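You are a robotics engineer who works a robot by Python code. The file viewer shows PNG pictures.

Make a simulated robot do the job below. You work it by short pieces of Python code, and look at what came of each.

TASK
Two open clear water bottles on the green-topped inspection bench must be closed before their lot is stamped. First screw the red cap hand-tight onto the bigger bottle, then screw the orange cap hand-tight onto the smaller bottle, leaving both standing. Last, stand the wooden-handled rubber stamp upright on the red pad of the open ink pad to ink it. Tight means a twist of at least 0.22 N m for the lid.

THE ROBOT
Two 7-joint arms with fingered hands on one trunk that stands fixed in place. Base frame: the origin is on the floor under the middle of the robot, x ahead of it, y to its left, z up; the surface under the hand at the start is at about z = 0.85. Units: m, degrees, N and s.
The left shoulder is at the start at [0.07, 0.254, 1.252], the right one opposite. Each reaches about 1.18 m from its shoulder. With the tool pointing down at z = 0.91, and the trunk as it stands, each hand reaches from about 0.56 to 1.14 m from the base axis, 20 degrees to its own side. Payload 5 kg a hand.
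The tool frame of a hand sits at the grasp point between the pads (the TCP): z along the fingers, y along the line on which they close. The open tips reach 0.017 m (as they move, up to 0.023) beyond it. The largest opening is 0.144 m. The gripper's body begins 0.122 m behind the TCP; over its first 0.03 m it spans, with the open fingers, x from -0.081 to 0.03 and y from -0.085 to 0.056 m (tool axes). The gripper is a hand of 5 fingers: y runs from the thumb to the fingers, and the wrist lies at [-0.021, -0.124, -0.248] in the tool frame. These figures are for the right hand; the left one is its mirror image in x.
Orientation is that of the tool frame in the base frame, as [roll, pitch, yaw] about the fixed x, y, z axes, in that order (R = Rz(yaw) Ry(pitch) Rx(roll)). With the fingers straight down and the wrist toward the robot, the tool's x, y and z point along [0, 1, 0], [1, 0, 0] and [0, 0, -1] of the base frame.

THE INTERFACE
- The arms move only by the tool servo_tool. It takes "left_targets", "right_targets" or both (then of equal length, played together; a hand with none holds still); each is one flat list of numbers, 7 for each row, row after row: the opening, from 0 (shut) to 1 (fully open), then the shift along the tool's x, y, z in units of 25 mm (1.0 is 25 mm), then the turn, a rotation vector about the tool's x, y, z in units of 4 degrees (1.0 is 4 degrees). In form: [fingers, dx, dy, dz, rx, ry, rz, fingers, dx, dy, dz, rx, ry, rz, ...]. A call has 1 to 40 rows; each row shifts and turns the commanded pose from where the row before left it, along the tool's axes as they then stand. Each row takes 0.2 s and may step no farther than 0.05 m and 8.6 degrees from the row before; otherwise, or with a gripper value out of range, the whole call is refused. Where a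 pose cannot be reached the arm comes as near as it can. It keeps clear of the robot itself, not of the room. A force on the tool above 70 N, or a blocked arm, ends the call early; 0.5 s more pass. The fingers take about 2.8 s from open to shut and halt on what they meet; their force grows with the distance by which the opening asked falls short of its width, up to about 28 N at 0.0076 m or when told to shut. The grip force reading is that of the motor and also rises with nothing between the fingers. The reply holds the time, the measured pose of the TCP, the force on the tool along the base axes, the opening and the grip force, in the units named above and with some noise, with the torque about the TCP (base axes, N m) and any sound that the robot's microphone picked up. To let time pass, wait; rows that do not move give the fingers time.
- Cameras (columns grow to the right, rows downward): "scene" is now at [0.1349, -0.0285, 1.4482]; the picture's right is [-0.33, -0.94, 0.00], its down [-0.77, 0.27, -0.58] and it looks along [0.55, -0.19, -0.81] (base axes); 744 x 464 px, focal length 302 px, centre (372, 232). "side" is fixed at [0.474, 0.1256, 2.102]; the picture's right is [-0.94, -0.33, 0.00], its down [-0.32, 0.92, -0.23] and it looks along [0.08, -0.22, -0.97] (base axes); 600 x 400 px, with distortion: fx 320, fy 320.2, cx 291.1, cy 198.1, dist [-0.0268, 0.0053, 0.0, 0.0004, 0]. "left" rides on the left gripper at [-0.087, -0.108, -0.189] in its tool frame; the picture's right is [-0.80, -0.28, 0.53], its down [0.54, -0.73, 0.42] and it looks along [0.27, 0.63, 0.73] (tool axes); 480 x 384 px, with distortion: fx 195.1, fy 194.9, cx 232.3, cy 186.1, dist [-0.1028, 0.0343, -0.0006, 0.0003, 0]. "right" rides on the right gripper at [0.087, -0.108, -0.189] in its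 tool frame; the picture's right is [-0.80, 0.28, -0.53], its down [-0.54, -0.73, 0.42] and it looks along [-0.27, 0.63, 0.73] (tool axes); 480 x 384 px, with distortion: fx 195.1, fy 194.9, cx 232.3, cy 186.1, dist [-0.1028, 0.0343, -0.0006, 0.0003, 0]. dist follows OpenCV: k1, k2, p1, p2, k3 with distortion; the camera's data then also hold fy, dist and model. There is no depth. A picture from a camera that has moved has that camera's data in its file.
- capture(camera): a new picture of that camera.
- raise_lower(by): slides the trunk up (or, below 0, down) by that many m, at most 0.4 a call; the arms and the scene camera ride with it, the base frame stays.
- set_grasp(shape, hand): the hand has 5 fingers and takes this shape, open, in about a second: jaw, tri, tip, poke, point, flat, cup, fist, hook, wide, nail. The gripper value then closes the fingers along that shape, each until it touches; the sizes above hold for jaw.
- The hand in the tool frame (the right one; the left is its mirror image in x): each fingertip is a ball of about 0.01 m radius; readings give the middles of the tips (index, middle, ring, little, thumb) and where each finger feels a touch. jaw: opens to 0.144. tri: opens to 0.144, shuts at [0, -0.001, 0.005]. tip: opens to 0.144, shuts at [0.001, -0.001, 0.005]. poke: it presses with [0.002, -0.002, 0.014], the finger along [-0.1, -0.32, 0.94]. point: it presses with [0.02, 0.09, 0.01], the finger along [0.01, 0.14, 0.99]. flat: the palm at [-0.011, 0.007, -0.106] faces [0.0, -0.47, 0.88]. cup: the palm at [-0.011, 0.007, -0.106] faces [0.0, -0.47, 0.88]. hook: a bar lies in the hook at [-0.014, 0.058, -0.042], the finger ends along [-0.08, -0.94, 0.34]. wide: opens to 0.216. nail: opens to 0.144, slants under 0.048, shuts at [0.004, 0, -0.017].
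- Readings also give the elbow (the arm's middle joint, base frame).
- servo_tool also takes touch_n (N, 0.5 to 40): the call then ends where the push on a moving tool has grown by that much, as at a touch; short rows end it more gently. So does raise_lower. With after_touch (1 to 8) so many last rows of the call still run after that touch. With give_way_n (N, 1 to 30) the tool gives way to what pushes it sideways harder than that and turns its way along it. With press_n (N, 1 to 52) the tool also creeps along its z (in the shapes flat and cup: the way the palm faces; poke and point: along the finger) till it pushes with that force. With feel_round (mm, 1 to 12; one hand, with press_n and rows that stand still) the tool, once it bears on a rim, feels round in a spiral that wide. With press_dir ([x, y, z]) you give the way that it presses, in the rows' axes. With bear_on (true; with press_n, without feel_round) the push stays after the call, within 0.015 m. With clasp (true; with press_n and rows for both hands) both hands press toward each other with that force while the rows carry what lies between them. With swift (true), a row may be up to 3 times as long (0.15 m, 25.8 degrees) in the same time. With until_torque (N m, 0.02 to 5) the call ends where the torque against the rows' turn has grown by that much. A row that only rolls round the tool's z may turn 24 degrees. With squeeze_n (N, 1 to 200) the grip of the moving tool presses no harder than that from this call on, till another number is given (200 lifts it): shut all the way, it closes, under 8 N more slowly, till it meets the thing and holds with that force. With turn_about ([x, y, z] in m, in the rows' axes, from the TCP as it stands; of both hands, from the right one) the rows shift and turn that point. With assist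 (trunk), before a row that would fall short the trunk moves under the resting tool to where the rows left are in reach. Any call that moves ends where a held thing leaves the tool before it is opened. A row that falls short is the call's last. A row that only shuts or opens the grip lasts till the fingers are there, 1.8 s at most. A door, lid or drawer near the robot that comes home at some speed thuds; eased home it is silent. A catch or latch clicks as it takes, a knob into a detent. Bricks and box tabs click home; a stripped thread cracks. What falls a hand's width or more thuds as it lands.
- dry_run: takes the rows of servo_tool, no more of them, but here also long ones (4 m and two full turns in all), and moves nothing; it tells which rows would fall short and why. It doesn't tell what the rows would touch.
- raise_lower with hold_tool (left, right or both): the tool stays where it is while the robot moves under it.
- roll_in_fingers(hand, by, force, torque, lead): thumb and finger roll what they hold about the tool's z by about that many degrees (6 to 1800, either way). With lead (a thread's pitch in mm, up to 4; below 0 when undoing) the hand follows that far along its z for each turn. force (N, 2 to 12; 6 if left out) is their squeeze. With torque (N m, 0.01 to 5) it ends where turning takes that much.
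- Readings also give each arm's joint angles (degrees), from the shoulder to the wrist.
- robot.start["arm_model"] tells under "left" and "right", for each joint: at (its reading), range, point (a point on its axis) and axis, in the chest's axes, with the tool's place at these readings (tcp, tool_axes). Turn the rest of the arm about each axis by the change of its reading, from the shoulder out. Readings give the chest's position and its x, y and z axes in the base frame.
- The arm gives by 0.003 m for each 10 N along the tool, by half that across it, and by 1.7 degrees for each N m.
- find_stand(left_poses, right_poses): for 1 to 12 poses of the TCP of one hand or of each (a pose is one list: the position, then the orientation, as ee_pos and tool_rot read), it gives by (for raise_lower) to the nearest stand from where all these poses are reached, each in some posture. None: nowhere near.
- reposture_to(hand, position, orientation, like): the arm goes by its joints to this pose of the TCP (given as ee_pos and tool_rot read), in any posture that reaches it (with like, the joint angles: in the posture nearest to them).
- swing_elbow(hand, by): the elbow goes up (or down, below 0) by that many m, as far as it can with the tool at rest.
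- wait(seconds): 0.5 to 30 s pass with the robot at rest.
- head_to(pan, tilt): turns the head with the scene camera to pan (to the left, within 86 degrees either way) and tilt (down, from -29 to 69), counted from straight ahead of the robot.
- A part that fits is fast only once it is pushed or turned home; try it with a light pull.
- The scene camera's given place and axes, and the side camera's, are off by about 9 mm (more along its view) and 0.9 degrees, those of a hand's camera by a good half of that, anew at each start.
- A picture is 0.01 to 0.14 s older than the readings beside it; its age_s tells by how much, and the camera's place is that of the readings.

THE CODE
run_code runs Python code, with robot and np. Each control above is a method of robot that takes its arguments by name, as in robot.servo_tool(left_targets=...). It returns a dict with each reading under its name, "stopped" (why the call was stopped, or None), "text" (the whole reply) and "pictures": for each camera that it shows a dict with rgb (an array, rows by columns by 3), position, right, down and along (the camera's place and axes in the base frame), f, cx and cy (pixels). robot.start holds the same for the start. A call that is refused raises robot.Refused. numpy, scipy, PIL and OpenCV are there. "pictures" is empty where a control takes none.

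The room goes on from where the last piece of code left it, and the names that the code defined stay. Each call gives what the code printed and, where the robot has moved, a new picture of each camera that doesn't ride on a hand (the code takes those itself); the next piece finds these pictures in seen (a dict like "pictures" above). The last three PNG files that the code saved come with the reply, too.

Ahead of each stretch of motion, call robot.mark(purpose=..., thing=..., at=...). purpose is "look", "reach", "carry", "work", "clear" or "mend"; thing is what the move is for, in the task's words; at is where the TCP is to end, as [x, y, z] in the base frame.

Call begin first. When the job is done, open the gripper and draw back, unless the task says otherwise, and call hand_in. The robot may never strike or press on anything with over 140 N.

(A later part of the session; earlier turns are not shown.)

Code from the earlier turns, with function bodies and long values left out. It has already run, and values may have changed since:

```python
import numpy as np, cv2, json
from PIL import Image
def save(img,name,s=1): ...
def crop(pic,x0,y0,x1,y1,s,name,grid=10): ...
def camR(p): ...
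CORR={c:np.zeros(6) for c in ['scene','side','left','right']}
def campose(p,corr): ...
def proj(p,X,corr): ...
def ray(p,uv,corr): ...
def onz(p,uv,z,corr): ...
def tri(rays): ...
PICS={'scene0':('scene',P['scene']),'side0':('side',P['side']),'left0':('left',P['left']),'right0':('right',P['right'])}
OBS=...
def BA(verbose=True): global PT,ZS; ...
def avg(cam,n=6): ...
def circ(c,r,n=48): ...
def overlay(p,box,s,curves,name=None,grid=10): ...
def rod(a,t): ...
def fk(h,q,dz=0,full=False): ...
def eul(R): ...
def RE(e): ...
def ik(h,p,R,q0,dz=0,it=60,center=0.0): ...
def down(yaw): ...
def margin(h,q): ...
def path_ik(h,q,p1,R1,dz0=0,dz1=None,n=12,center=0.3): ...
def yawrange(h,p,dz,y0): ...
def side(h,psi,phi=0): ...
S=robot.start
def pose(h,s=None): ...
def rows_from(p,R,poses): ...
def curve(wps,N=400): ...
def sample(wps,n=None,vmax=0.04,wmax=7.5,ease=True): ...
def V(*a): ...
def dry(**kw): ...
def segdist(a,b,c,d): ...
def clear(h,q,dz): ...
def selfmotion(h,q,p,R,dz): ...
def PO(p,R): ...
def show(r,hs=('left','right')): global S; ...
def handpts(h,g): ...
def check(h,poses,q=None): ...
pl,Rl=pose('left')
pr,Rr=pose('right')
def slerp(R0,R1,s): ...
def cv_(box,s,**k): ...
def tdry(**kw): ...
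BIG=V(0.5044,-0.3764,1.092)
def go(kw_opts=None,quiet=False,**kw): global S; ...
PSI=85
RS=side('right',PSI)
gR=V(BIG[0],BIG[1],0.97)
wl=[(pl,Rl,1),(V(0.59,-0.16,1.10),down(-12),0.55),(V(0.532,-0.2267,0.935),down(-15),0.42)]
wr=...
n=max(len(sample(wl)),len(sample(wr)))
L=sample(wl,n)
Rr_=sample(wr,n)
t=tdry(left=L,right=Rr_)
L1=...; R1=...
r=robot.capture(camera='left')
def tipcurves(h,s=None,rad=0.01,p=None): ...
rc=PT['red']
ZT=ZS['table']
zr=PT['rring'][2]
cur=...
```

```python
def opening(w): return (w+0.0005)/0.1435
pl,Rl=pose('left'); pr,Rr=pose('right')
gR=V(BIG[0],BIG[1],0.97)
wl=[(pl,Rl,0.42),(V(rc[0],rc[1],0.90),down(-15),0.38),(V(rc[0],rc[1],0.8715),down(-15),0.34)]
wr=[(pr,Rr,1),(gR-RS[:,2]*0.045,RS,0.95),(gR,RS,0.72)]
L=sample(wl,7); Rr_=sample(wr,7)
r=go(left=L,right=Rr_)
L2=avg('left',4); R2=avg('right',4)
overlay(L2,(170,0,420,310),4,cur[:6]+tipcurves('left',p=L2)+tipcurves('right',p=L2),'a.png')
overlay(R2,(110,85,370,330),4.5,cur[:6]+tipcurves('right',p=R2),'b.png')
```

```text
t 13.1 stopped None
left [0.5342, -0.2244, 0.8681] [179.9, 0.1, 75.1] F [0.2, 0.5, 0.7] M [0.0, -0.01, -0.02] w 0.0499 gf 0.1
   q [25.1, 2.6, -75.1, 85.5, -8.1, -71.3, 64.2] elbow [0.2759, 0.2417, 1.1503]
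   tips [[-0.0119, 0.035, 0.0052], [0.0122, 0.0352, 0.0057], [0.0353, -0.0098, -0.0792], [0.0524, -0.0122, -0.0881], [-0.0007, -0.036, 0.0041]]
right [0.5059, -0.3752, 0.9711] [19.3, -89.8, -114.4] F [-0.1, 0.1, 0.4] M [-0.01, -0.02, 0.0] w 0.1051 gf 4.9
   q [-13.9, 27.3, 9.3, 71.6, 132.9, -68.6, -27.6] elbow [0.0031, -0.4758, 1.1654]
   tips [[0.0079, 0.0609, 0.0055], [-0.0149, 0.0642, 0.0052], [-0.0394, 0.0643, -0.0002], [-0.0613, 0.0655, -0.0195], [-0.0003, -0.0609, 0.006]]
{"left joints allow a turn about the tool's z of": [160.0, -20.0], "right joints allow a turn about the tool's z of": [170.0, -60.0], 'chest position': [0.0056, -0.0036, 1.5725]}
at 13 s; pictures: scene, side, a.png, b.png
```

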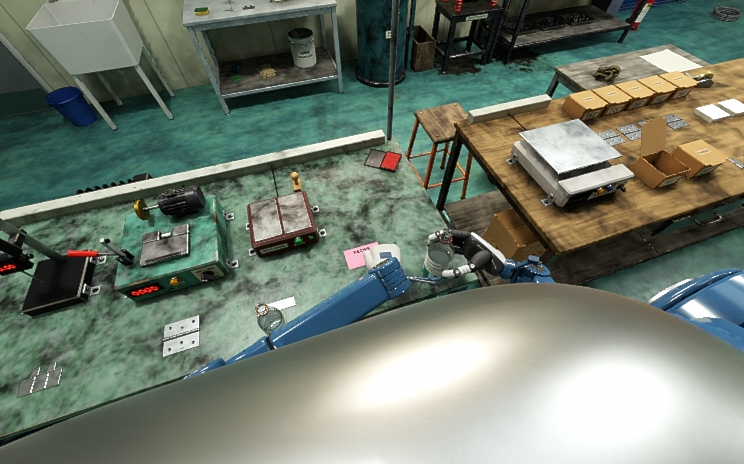

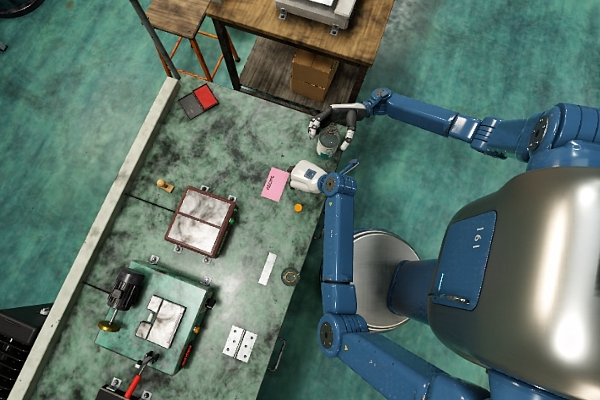

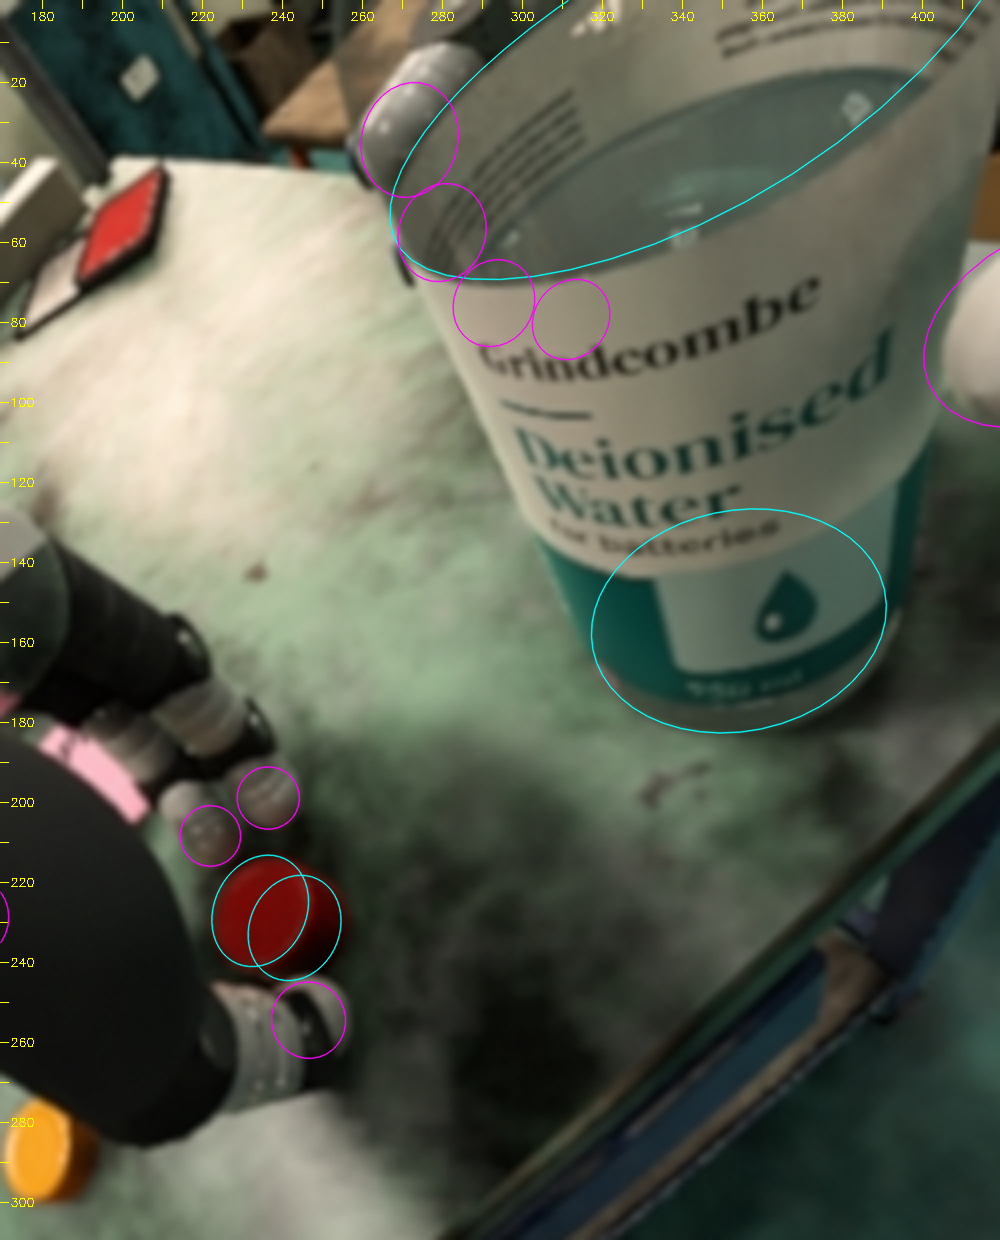

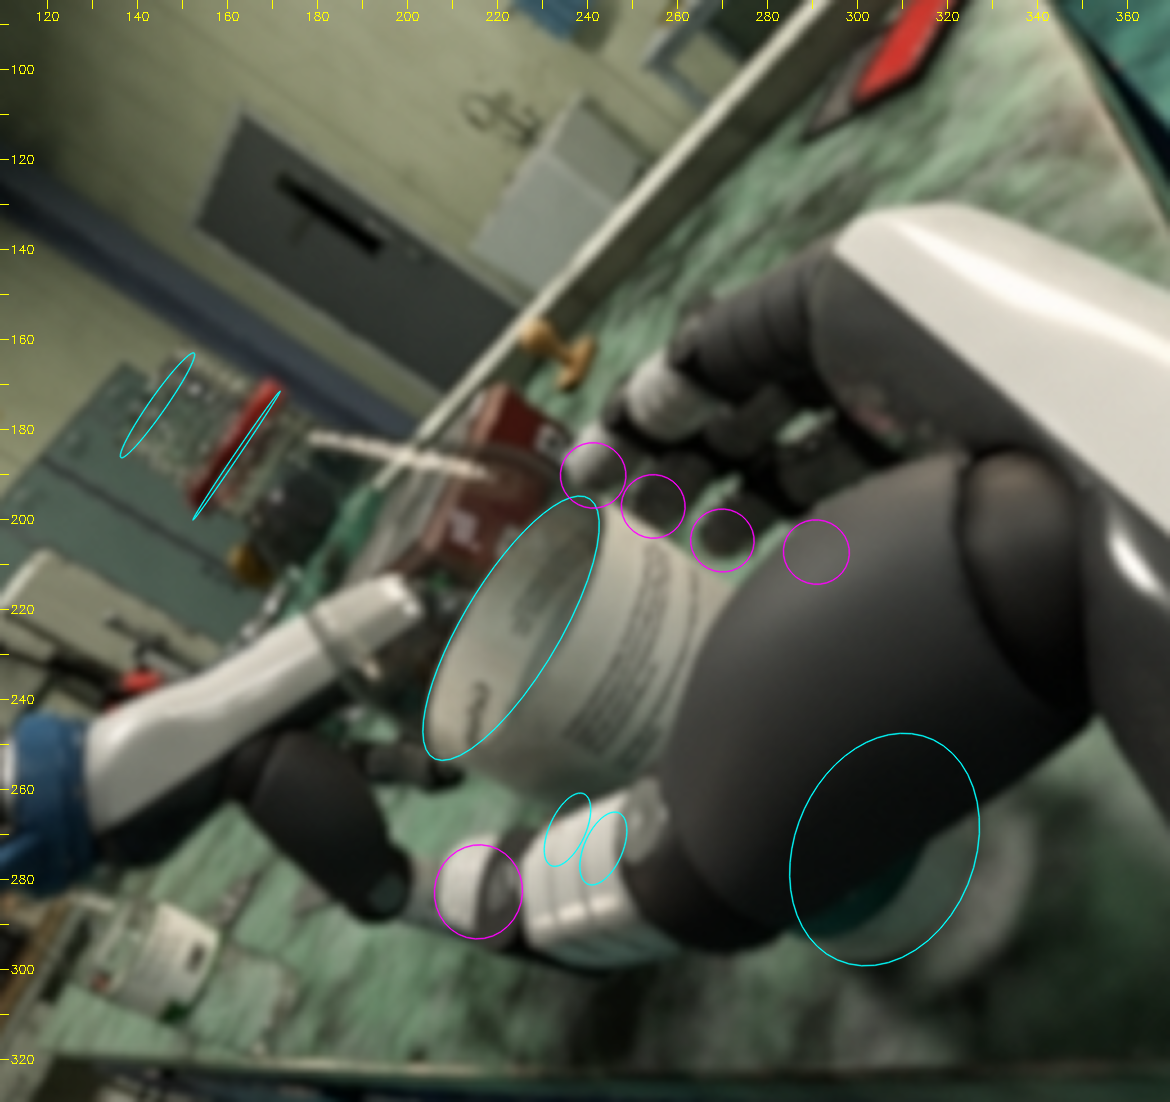

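```python
pl,Rl=pose('left'); pr,Rr=pose('right')
p1=pl+Rl@V(0,-0.0025,0)
gl=[0.32,0.29,0.26,0.23,0.20,0.16,0.1,0.0]; gr=[0.66,0.61,0.57,0.545,0.52,0.50,0.46,0.40]
L=[(pl+(p1-pl)*min(1,(i+1)/2),Rl,g) for i,g in enumerate(gl)]
Rr_=[(pr,Rr,g) for g in gr]
r=go(dict(squeeze_n=18),left=L,right=Rr_); print(r['text'])
L3=avg('left',4); R3=avg('right',4)
overlay(L3,(170,0,420,310),4,cur[:6]+tipcurves('left',p=L3),'a.png')
overlay(R3,(110,85,370,330),4.5,cur[2:6]+tipcurves('right',p=R3),'b.png')
```

```text
t 15.8 stopped None
left [0.5309, -0.223, 0.8692] [179.8, 0.1, 75.1] F [0.0, 0.1, -0.1] M [-0.01, 0.01, 0.02] w 0.0298 gf 18.4
   q [24.9, 2.8, -75.1, 86.0, -8.3, -71.6, 64.3] elbow [0.2766, 0.2428, 1.1515]
   tips [[-0.0119, 0.0236, 0.0055], [0.0129, 0.0249, 0.006], [0.0342, -0.0094, -0.0908], [0.0525, -0.0093, -0.0983], [-0.001, -0.0214, 0.0027]]
right [0.5058, -0.3753, 0.9712] [30.7, -89.7, -125.8] F [-0.6, -0.3, 1.3] M [-0.02, -0.05, 0.01] w 0.0679 gf 18.1
   q [-13.9, 27.3, 9.3, 71.6, 133.0, -68.6, -27.7] elbow [0.0035, -0.4718, 1.163]
   tips [[0.0082, 0.0437, 0.0067], [-0.0155, 0.0449, 0.0052], [-0.0394, 0.0449, 0.001], [-0.0605, 0.0428, -0.0171], [-0.0004, -0.0444, 0.004]]
{'left_mean force': [-0.03, 0.13, 0.11], 'left_touch': [[-0.0096, 0.0169, 0.0049], [0.01, 0.0177, 0.0054], None, None, [-0.0011, -0.0142, 0.0026]], 'right_mean force': [-0.55, 0.23, 0.06], 'right_touch': [[0.0082, 0.0373, 0.0045], [-0.0155, 0.0369, 0.0039], [-0.0393, 0.037, -0.0004], None, [-0.0001, -0.0368, 0.0053]], "left joints allow a turn about the tool's z of": [160.0, -20.0], "right joints allow a turn about the tool's z of": [170.0, -60.0], 'chest position': [0.0055, -0.0037, 1.5725]}
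time: 15.8
left_ee_pos: [0.5309, -0.223, 0.8692]
left_tool_rot: [179.8, 0.1, 75.1]
left_ft_force: [0.0, 0.1, -0.1]
left_mean force: [-0.03, 0.13, 0.11]
left_moment: [-0.01, 0.01, 0.02]
left_gripper_width: 0.0298
left_finger_force: 18.4
left_shape: tri
left_fingertips: [[-0.0119, 0.0236, 0.0055], [0.0129, 0.0249, 0.006], [0.0342, -0.0094, -0.0908], [0.0525, -0.0093, -0.0983], [-0.001, -0.0214, 0.0027]]
left_touch: [[-0.0096, 0.0169, 0.0049], [0.01, 0.0177, 0.0054], -, -, [-0.0011, -0.0142, 0.0026]]
left_joint angles: [24.9, 2.8, -75.1, 86.0, -8.3, -71.6, 64.3]
left_elbow: [0.2766, 0.2428, 1.1515]
right_ee_pos: [0.5058, -0.3753, 0.9712]
right_tool_rot: [30.7, -89.7, -125.8]
right_ft_force: [-0.6, -0.3, 1.3]
right_mean force: [-0.55, 0.23, 0.06]
right_moment: [-0.02, -0.05, 0.01]
right_gripper_width: 0.0679
right_finger_force: 18.1
right_shape: jaw
right_fingertips: [[0.0082, 0.0437, 0.0067], [-0.0155, 0.0449, 0.0052], [-0.0394, 0.0449, 0.001], [-0.0605, 0.0428, -0.0171], [-0.0004, -0.0444, 0.004]]
right_touch: [[0.0082, 0.0373, 0.0045], [-0.0155, 0.0369, 0.0039], [-0.0393, 0.037, -0.0004], -, [-0.0001, -0.0368, 0.0053]]
right_joint angles: [-13.9, 27.3, 9.3, 71.6, 133.0, -68.6, -27.7]
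right_elbow: [0.0035, -0.4718, 1.163]
left joints allow a turn about the tool's z of: [160.0, -20.0]
right joints allow a turn about the tool's z of: [170.0, -60.0]
trunk travel left (down, up): [-0.67, 0.27]
chest position: [0.0055, -0.0037, 1.5725]
chest axes: [[1.0, 0.0, -0.003], [0.0, 1.0, 0.0025], [0.003, -0.0025, 1.0]]
head pan, tilt: [-19.3, 53.9]
at 16 s; pictures: scene, side, a.png, b.png
```

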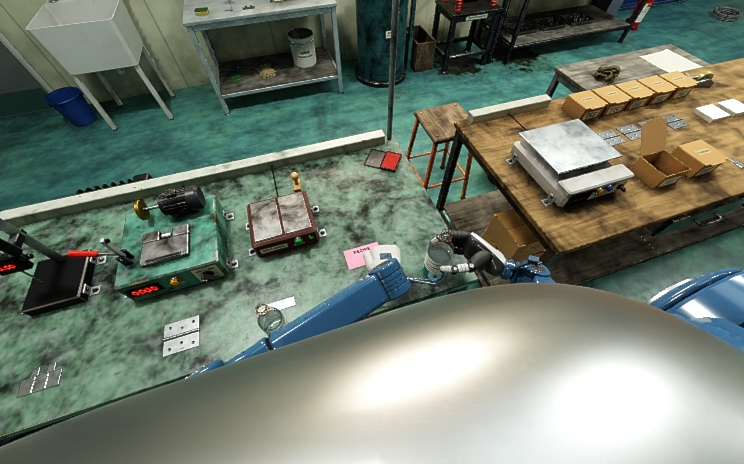

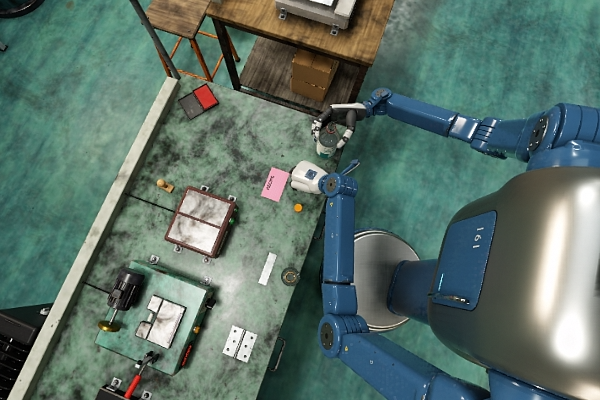

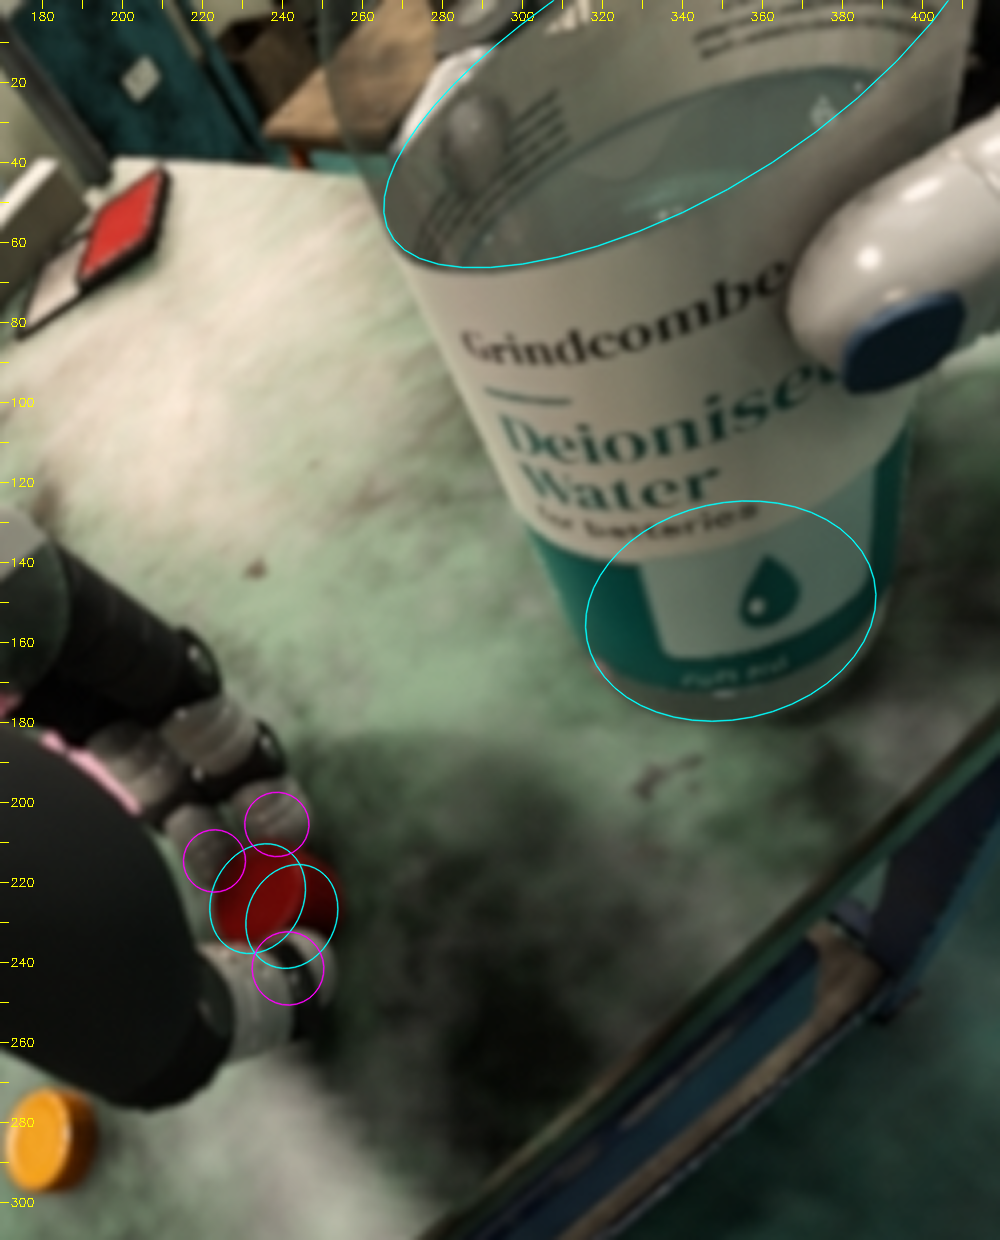

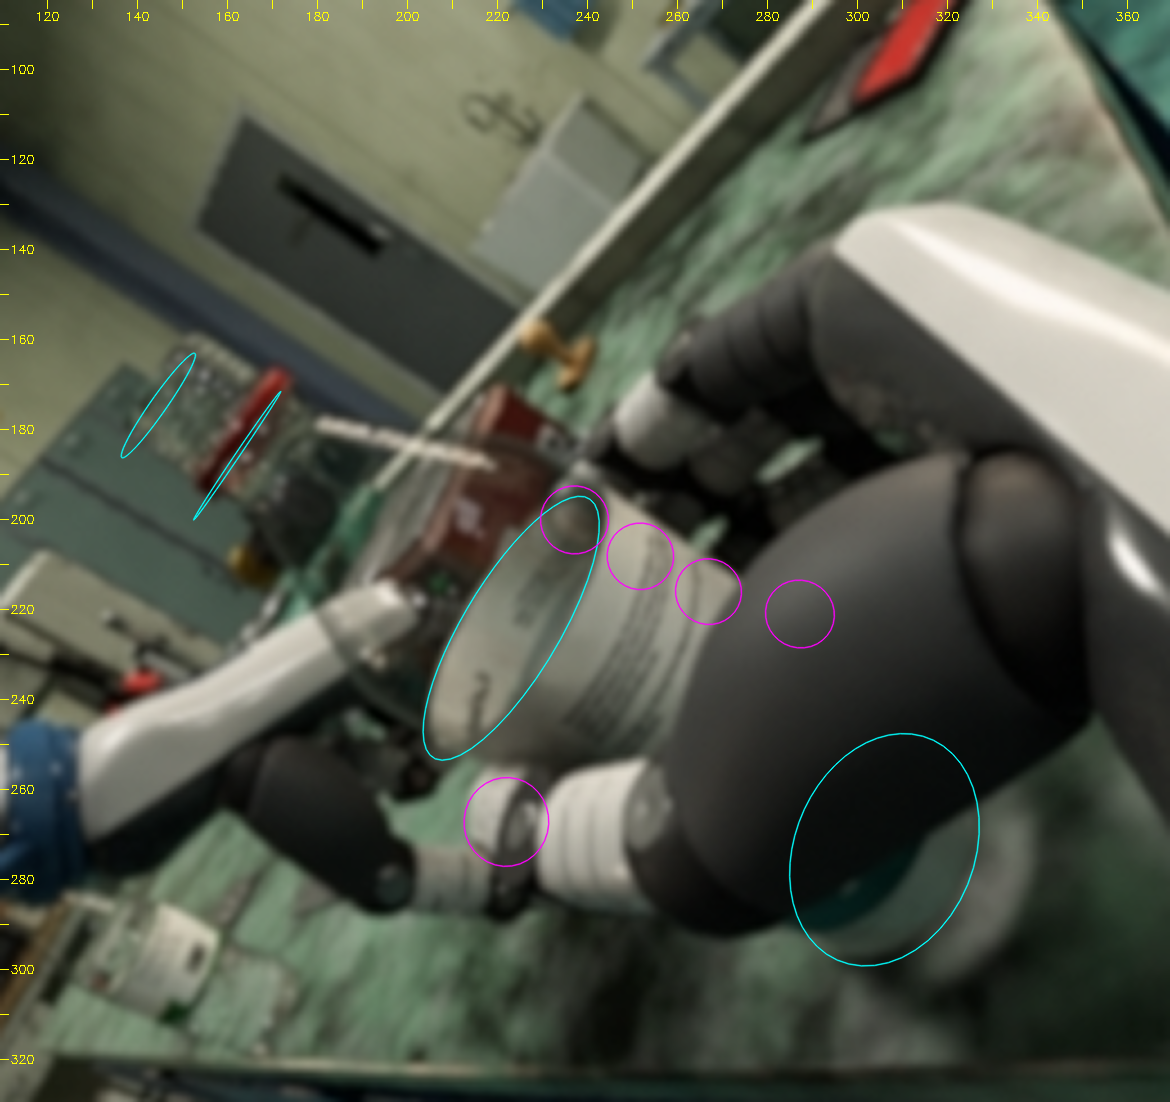

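```python
def circum(pts):
    p=np.array(pts)[:,:2]; A_=2*(p[1:]-p[0]); b=(p[1:]**2).sum(1)-(p[0]**2).sum(); c=np.linalg.lstsq(A_,b,rcond=None)[0]; return c,np.linalg.norm(p[0]-c)
cc,cr=circum([t for t in S['left_touch'] if t is not None]); print(cc,cr)
CAPB=S['left_ee_pos'][2]-ZT; print('cap bottom in tool z',CAPB)
pl,Rl=pose('left')
Y0=-2; R0=down(Y0); N=V(0.508,-0.374,1.090)
tgt=N+V(0,0,CAPB+0.012)-R0@V(cc[0],cc[1],0)
wl=[(pl,Rl,0),(pl+V(0,-0.003,0.09),down(-14),0),(V(0.524,-0.262,1.09),down(-10),0),(V(0.512,-0.335,1.134),down(-4),0),(tgt,R0,0)]
L=sample(wl); check('left',L,S['left_joint angles'])
print(tdry(left=L+[(tgt-V(0,0,0.02),down(y),0) for y in range(Y0,-200,-10)]),len(L))
t=tdry(left=L)
if t==['every row is in reach']:
    robot.mark(purpose='carry',thing='red cap',at=[0.505,-0.374,1.10])
    r=go(left=L); print(tgt,r['left_touch'],r['right_touch'],r['right_ee_pos'])
    L4=avg('left',6); R4=avg('right',6)
    crop(L4,190,170,310,300,8,'a.png'); crop(R4,90,120,200,220,10,'b.png')
```

```text
[0.00078261 0.00302611] 0.017328682458606394
cap bottom in tool z 0.018595860677632636
left 12 {'big': 0.009, 'small': 0.235, 'table': 0.008}
   ik worst 0.000 [  41.  -19.  -77.   86.   -0. -104.   76.] elbow [0.36 0.07 1.25] arm clear [0.23 0.17]
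['left hand would fall short: row 30, 31, 32 (row 30: joint 2 at its end (1 is at the shoulder); short by 0.001 m and 10.0 degrees; no clear posture reaches the last pose from here; it does with the tool turned by [-13.0, -8.0, 0.0] degrees about the base axes; with assist the robot looks for a place from which the rows are in reach)'] 12
t 18.5 stopped None
left [0.5052, -0.3746, 1.1221] [-179.5, -0.5, 87.8] F [0.0, 0.1, 0.3] M [0.0, 0.0, 0.04] w 0.0289 gf 18.2
   q [54.8, -17.2, -88.1, 86.9, 17.9, -102.8, 90.6] elbow [0.4284, 0.0816, 1.3212]
   tips [[-0.0137, 0.023, 0.0049], [0.0129, 0.0249, 0.006], [0.035, -0.0069, -0.0932], [0.0533, -0.0071, -0.0996], [0.0, -0.0217, 0.0034]]
{'left_touch': [[-0.0089, 0.0165, 0.0053], [0.0095, 0.0172, 0.0031], None, None, [-0.0002, -0.0141, 0.0044]], 'right_touch': [[0.008, 0.0366, 0.005], [-0.0164, 0.0374, 0.0037], [-0.0382, 0.0368, -0.0001], None, [-0.0001, -0.037, 0.0047]], "left joints allow a turn about the tool's z of": [160.0, 0.0], 'chest position': [0.0062, -0.006, 1.5719]}
[ 0.50494842 -0.37467652  1.12059586] [[-0.0089, 0.0165, 0.0053], [0.0095, 0.0172, 0.0031], None, None, [-0.0002, -0.0141, 0.0044]] [[0.008, 0.0366, 0.005], [-0.0164, 0.0374, 0.0037], [-0.0382, 0.0368, -0.0001], None, [-0.0001, -0.037, 0.0047]] [0.5057, -0.3752, 0.971]
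at 19 s; pictures: scene, side, a.png, b.png
```

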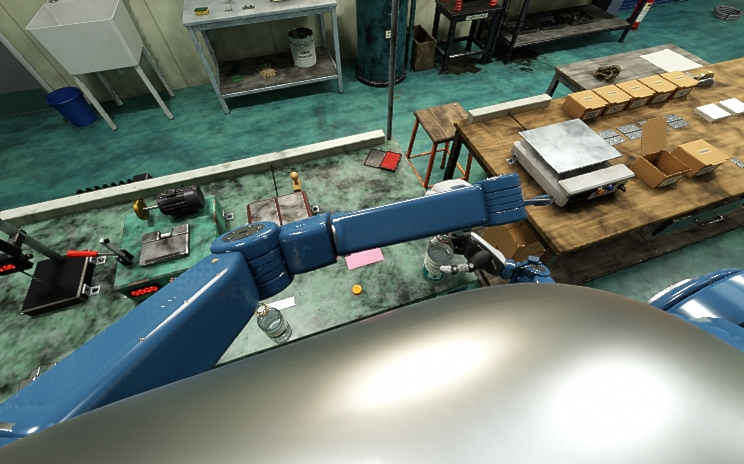

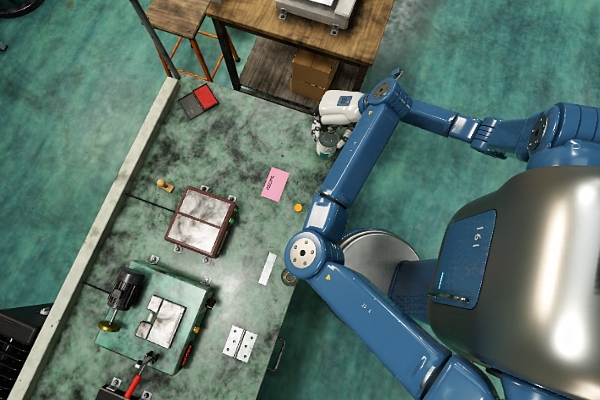

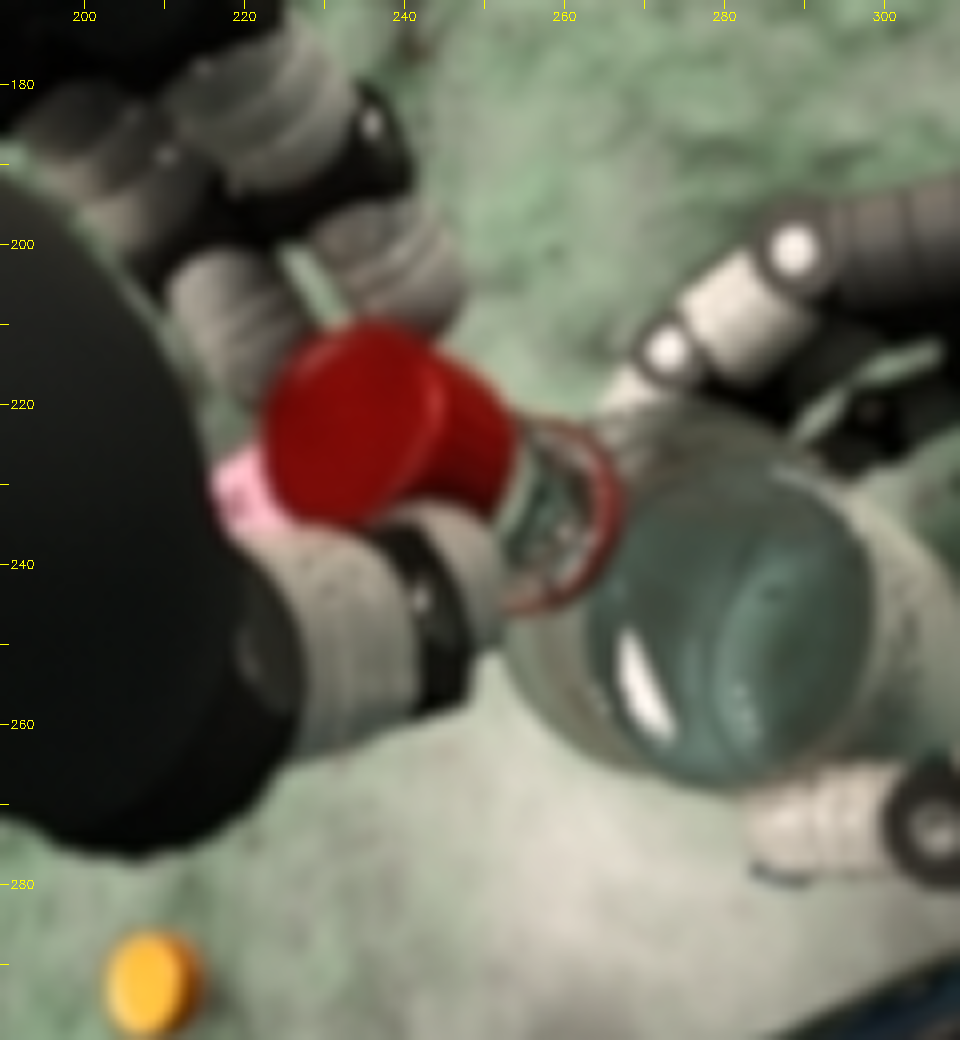

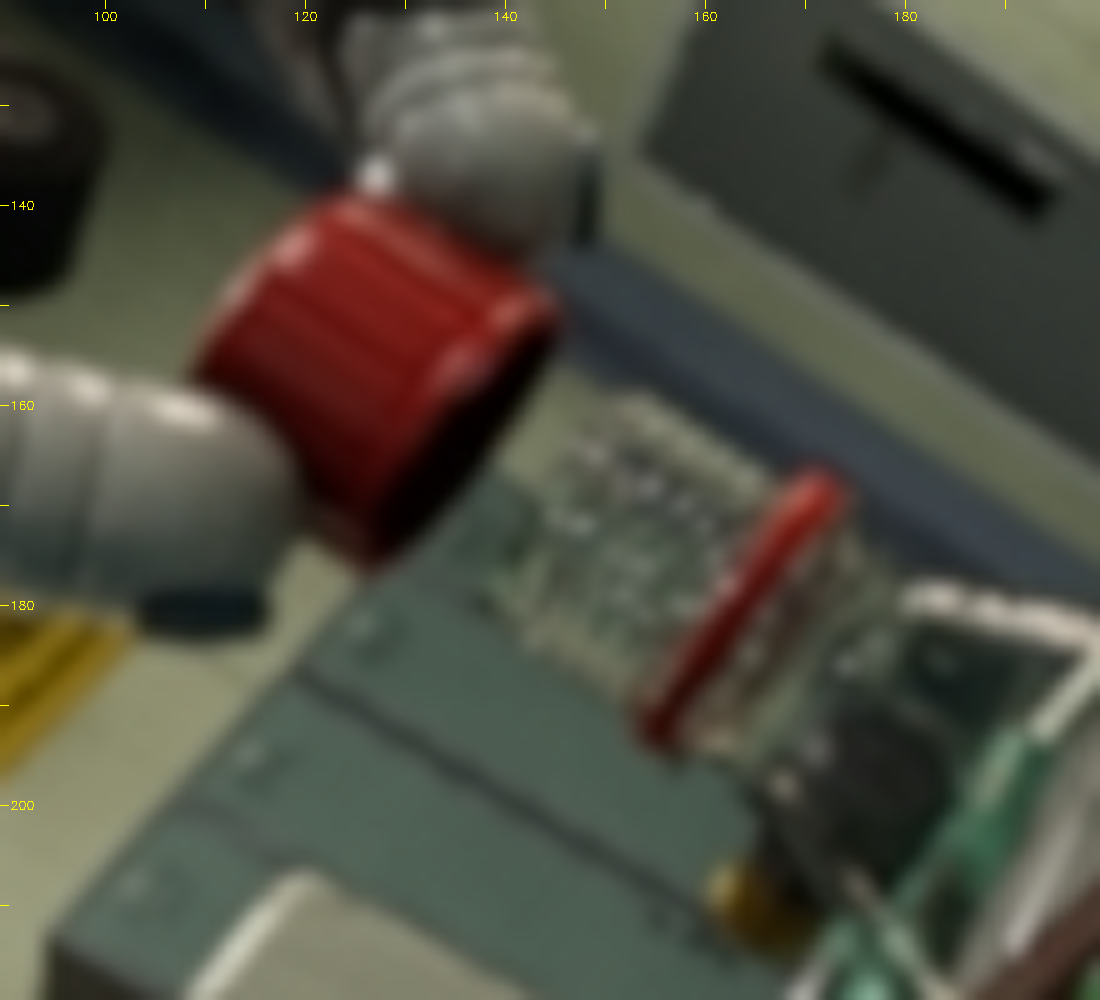

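```python
def rect(p,c,half=(0.035,0.04),s=12000,up=V(0,0,1),marks=True,curves=(),gain=1.0):
    """resample onto the vertical plane through c that faces the camera; s px per m"""
    t,_=campose(p,CORR[p['cam']]); v=c-t; v-=up*(v@up); v/=np.linalg.norm(v); a=np.cross(v,up)
    W,H=int(2*half[0]*s),int(2*half[1]*s)
    u,w=np.meshgrid((np.arange(W)-W/2)/s,(H/2-np.arange(H))/s)
    X=c+u[...,None]*a+w[...,None]*up
    uv=proj(p,X.reshape(-1,3),CORR[p['cam']]).reshape(H,W,2).astype(np.float32)
    im=cv2.remap(p['rgb'],uv[...,0],uv[...,1],cv2.INTER_CUBIC)
    im=np.clip(255*(im/255.)**gain,0,255).astype(np.uint8)
    if marks:
        for k in range(-100,101,5):
            x=int(W/2+k*1e-3*s); y=int(H/2-k*1e-3*s)
            cv2.line(im,(x,0),(x,10),(255,255,0),1); cv2.line(im,(0,y),(10,y),(255,255,0),1)
            if k%10==0: cv2.putText(im,str(k),(x-8,24),0,0.4,(255,255,0),1); cv2.putText(im,str(k),(12,y+4),0,0.4,(255,255,0),1)
    for cu in curves:
        col=(0,255,255)
        if isinstance(cu,tuple): cu,col=cu
        d=cu-t; k=((c-t)@v)/(d@v); Y=t+d*k[:,None]-c; q=np.stack([W/2+Y@a*s,H/2-Y@up*s],1)
        cv2.polylines(im,[np.round(q*16).astype(np.int32)],False,col,1,cv2.LINE_AA,4)
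    print(p['cam'],'lateral axis',a.round(3),'view',v.round(3),'dist',np.linalg.norm(c-t).round(3))
    return im
def toolcirc(h,c,z,r_,s=None):
    pp,R=pose(h,s); return pp+circ([c[0],c[1],z],r_)@R.T
cc=V(0.0,0.003)
capc=[toolcirc('left',cc,CAPB,0.017),toolcirc('left',cc,CAPB-0.02,0.0165)]
neck=[(circ([N[0],N[1],z],r_),(255,255,0)) for z,r_ in((1.0695,0.0175),(1.090,0.0135))]
a=rect(R4,V(N[0],N[1],1.095),s=9000,curves=capc+neck); b=rect(R4,V(N[0],N[1],1.095),s=9000)
Image.fromarray(np.hstack([a,b])).save('a.png')
a=rect(L4,V(N[0],N[1],1.095),half=(0.035,0.06),s=8000,curves=capc+neck,gain=0.8); b=rect(L4,V(N[0],N[1],1.095),half=(0.035,0.06),s=8000,gain=0.8)
Image.fromarray(np.hstack([a,b])).save('b.png')
pl,Rl=pose('left'); print('cap bottom centre by tool',pl+Rl@V(*cc,CAPB))
```

```text
right lateral axis [ 0.817 -0.576  0.   ] view [0.576 0.817 0.   ] dist 0.22
right lateral axis [ 0.817 -0.576  0.   ] view [0.576 0.817 0.   ] dist 0.22
left lateral axis [ 0.603 -0.798  0.   ] view [0.798 0.603 0.   ] dist 0.254
left lateral axis [ 0.603 -0.798  0.   ] view [0.798 0.603 0.   ] dist 0.254
cap bottom centre by tool [ 0.50804175 -0.37454655  1.10347938]
at 19 s; pictures: a.png, b.png
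```

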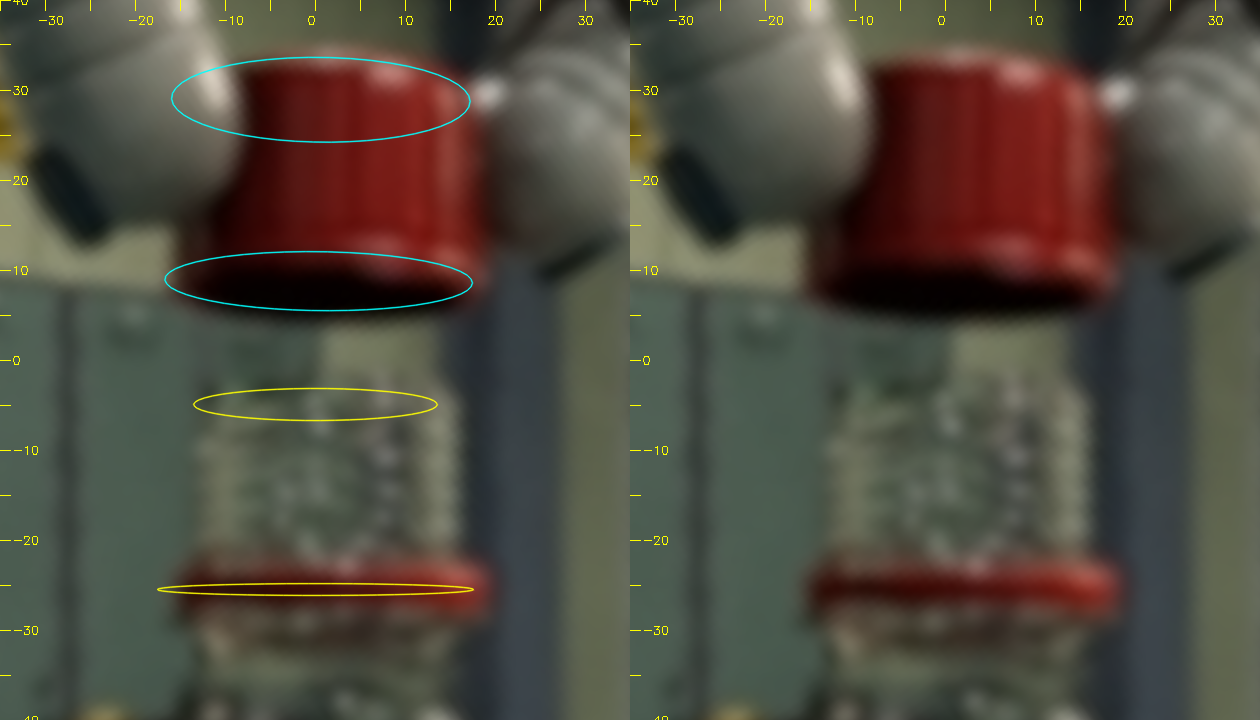

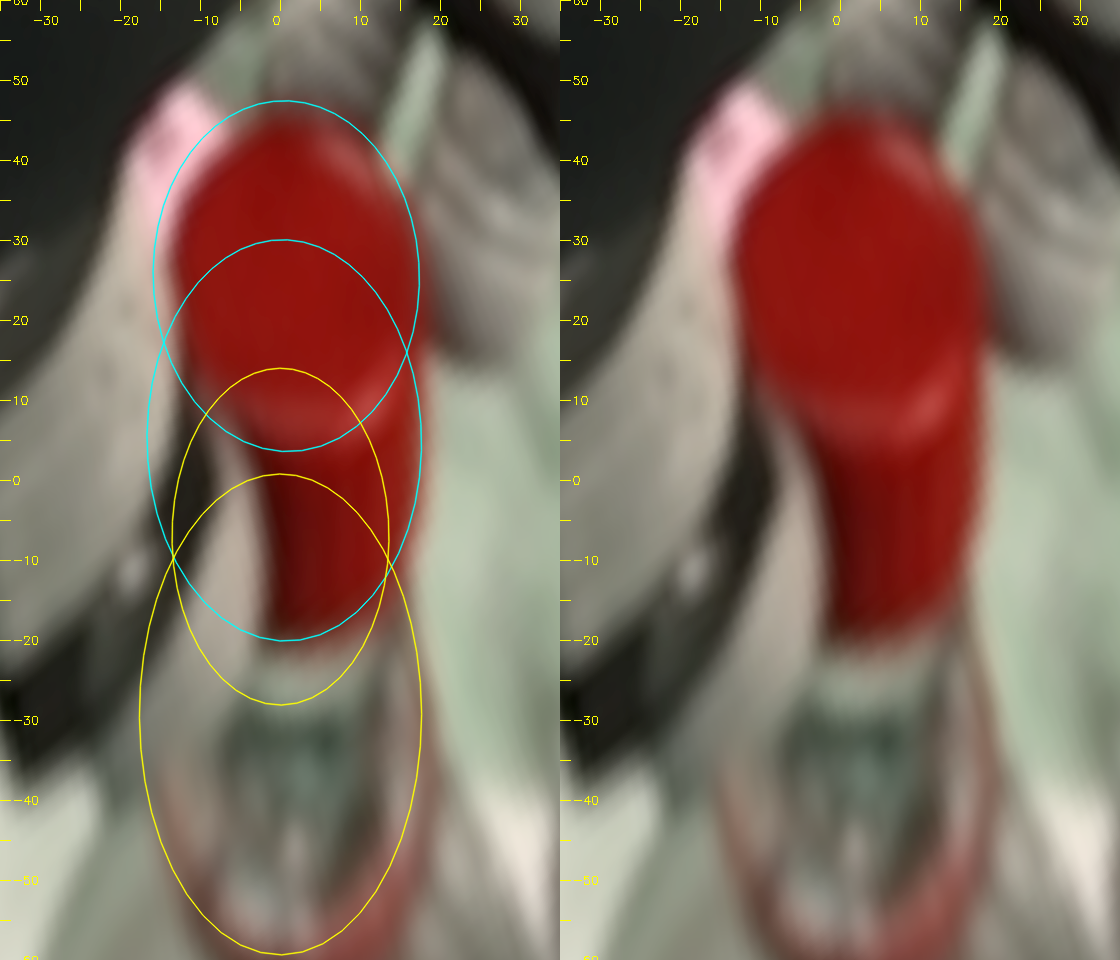

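```python
off=V(0.817,-0.576,0)*0.0019
capc=[toolcirc('left',cc,CAPB,0.017)+off*0.8,toolcirc('left',cc,CAPB-0.019,0.016)+off*0.8]
neck=[(circ([N[0],N[1],z],r_)+off,(255,255,0)) for z,r_ in((1.0715,0.0173),(1.0675,0.0173))]
a=overlay(L4,(212,200,278,255),16,capc+neck,'a.png')
a=overlay(R4,(100,130,185,205),12,capc+neck,'b.png')
```

```text
at 19 s; pictures: a.png, b.png
```

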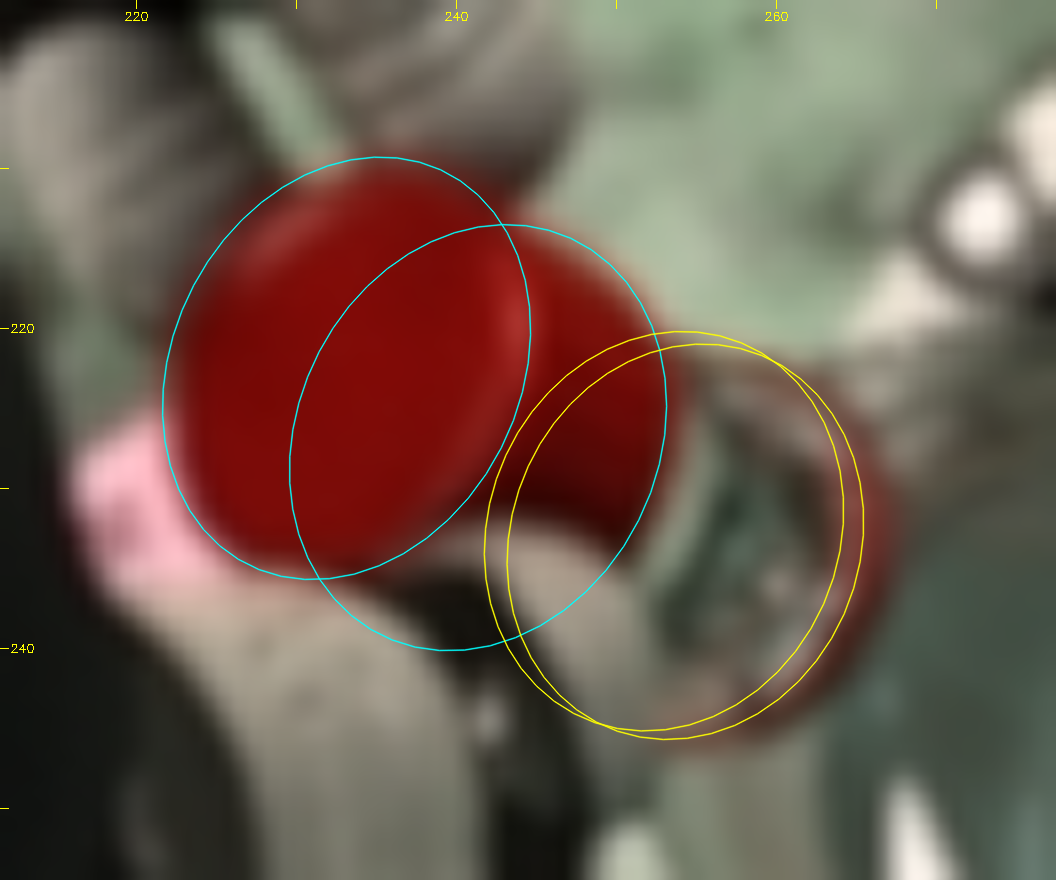

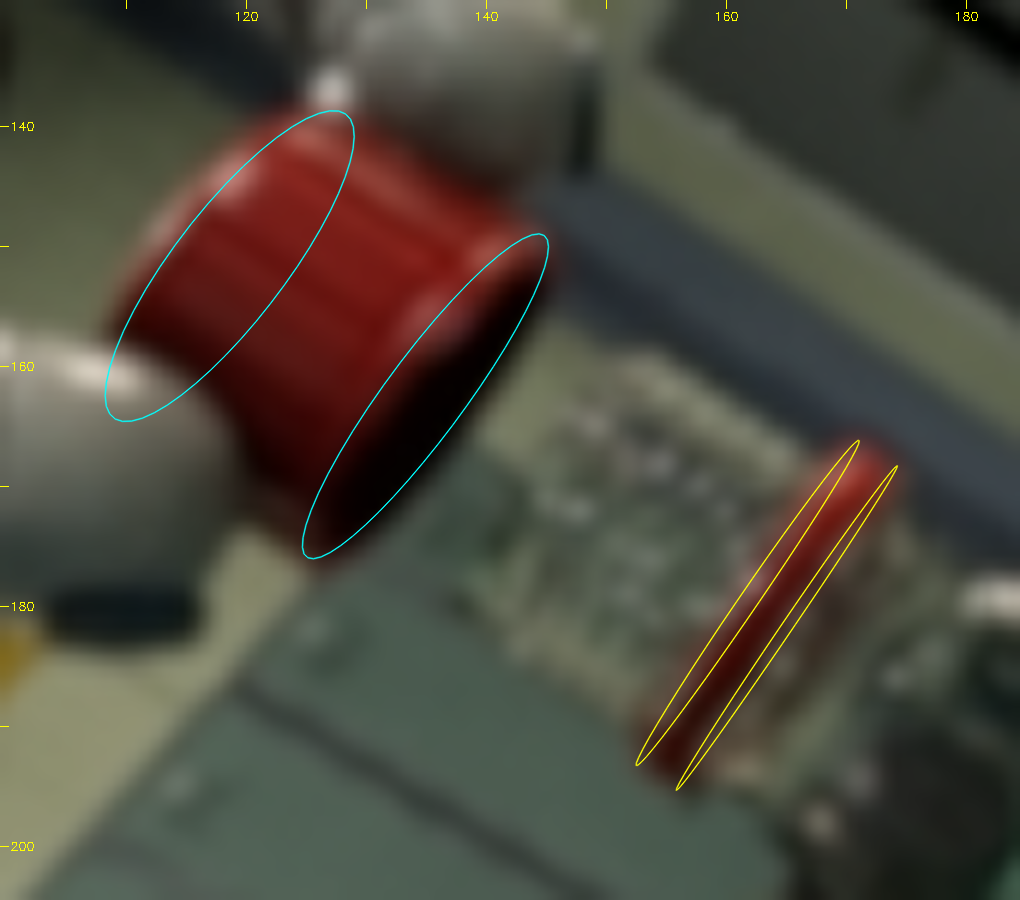

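```python
pl,Rl=pose('left')
R0=down(-2.2); p1=pl+V(-0.0011,-0.0015,0)
L=[(pl+(p1-pl)*min(1,(i+1)/2)-V(0,0,0.004*(i+1)),R0,0) for i in range(8)]
r=go(dict(touch_n=3),left=L); print(r['right_mean force'] if 'right_mean force' in r else r['right_ft_force'],r['right_ee_pos'])
R5=avg('right',4); L5=avg('left',4)
a=rect(R5,V(N[0],N[1],1.085),s=9000); b=crop(L5,205,190,285,270,9,None)
Image.fromarray(np.hstack([a,b])).save('a.png')
```

```text
t 19.9 stopped stopped in row 5 (left hand): the force on the tool changed by as much as was asked; the commanded pose now lies on the row's line, as far along as the tool got
left [0.5009, -0.3775, 1.1121] [179.5, 0.4, 87.7] F [-0.3, 0.0, 0.5] M [0.0, 0.03, 0.01] w 0.0294 gf 18.1
   q [53.8, -17.0, -89.0, 86.7, 16.3, -101.6, 91.4] elbow [0.4218, 0.0803, 1.3165]
   tips [[-0.0122, 0.0233, 0.0056], [0.0127, 0.0242, 0.0039], [0.035, -0.0069, -0.0932], [0.0533, -0.0071, -0.0996], [0.0, -0.0217, 0.0034]]
{'left_touch': [[-0.0093, 0.0164, 0.0046], [0.0096, 0.0183, 0.0039], None, None, [-0.0004, -0.0148, 0.0038]], 'right_touch': [[0.0074, 0.0371, 0.0053], [-0.0144, 0.0366, 0.0037], [-0.039, 0.0371, 0.0], None, [0.0002, -0.0371, 0.005]], "left joints allow a turn about the tool's z of": [160.0, 0.0], 'chest position': [0.0064, -0.006, 1.5719], 'stopped in row 5 (left hand)': "the force on the tool changed by as much as was asked; the commanded pose now lies on the row's line, as far along as the tool got"}
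[-1.3, -0.2, 1.6] [0.5061, -0.375, 0.9709]
right lateral axis [ 0.818 -0.575  0.   ] view [0.575 0.818 0.   ] dist 0.219
at 20 s; pictures: scene, side, a.png
```

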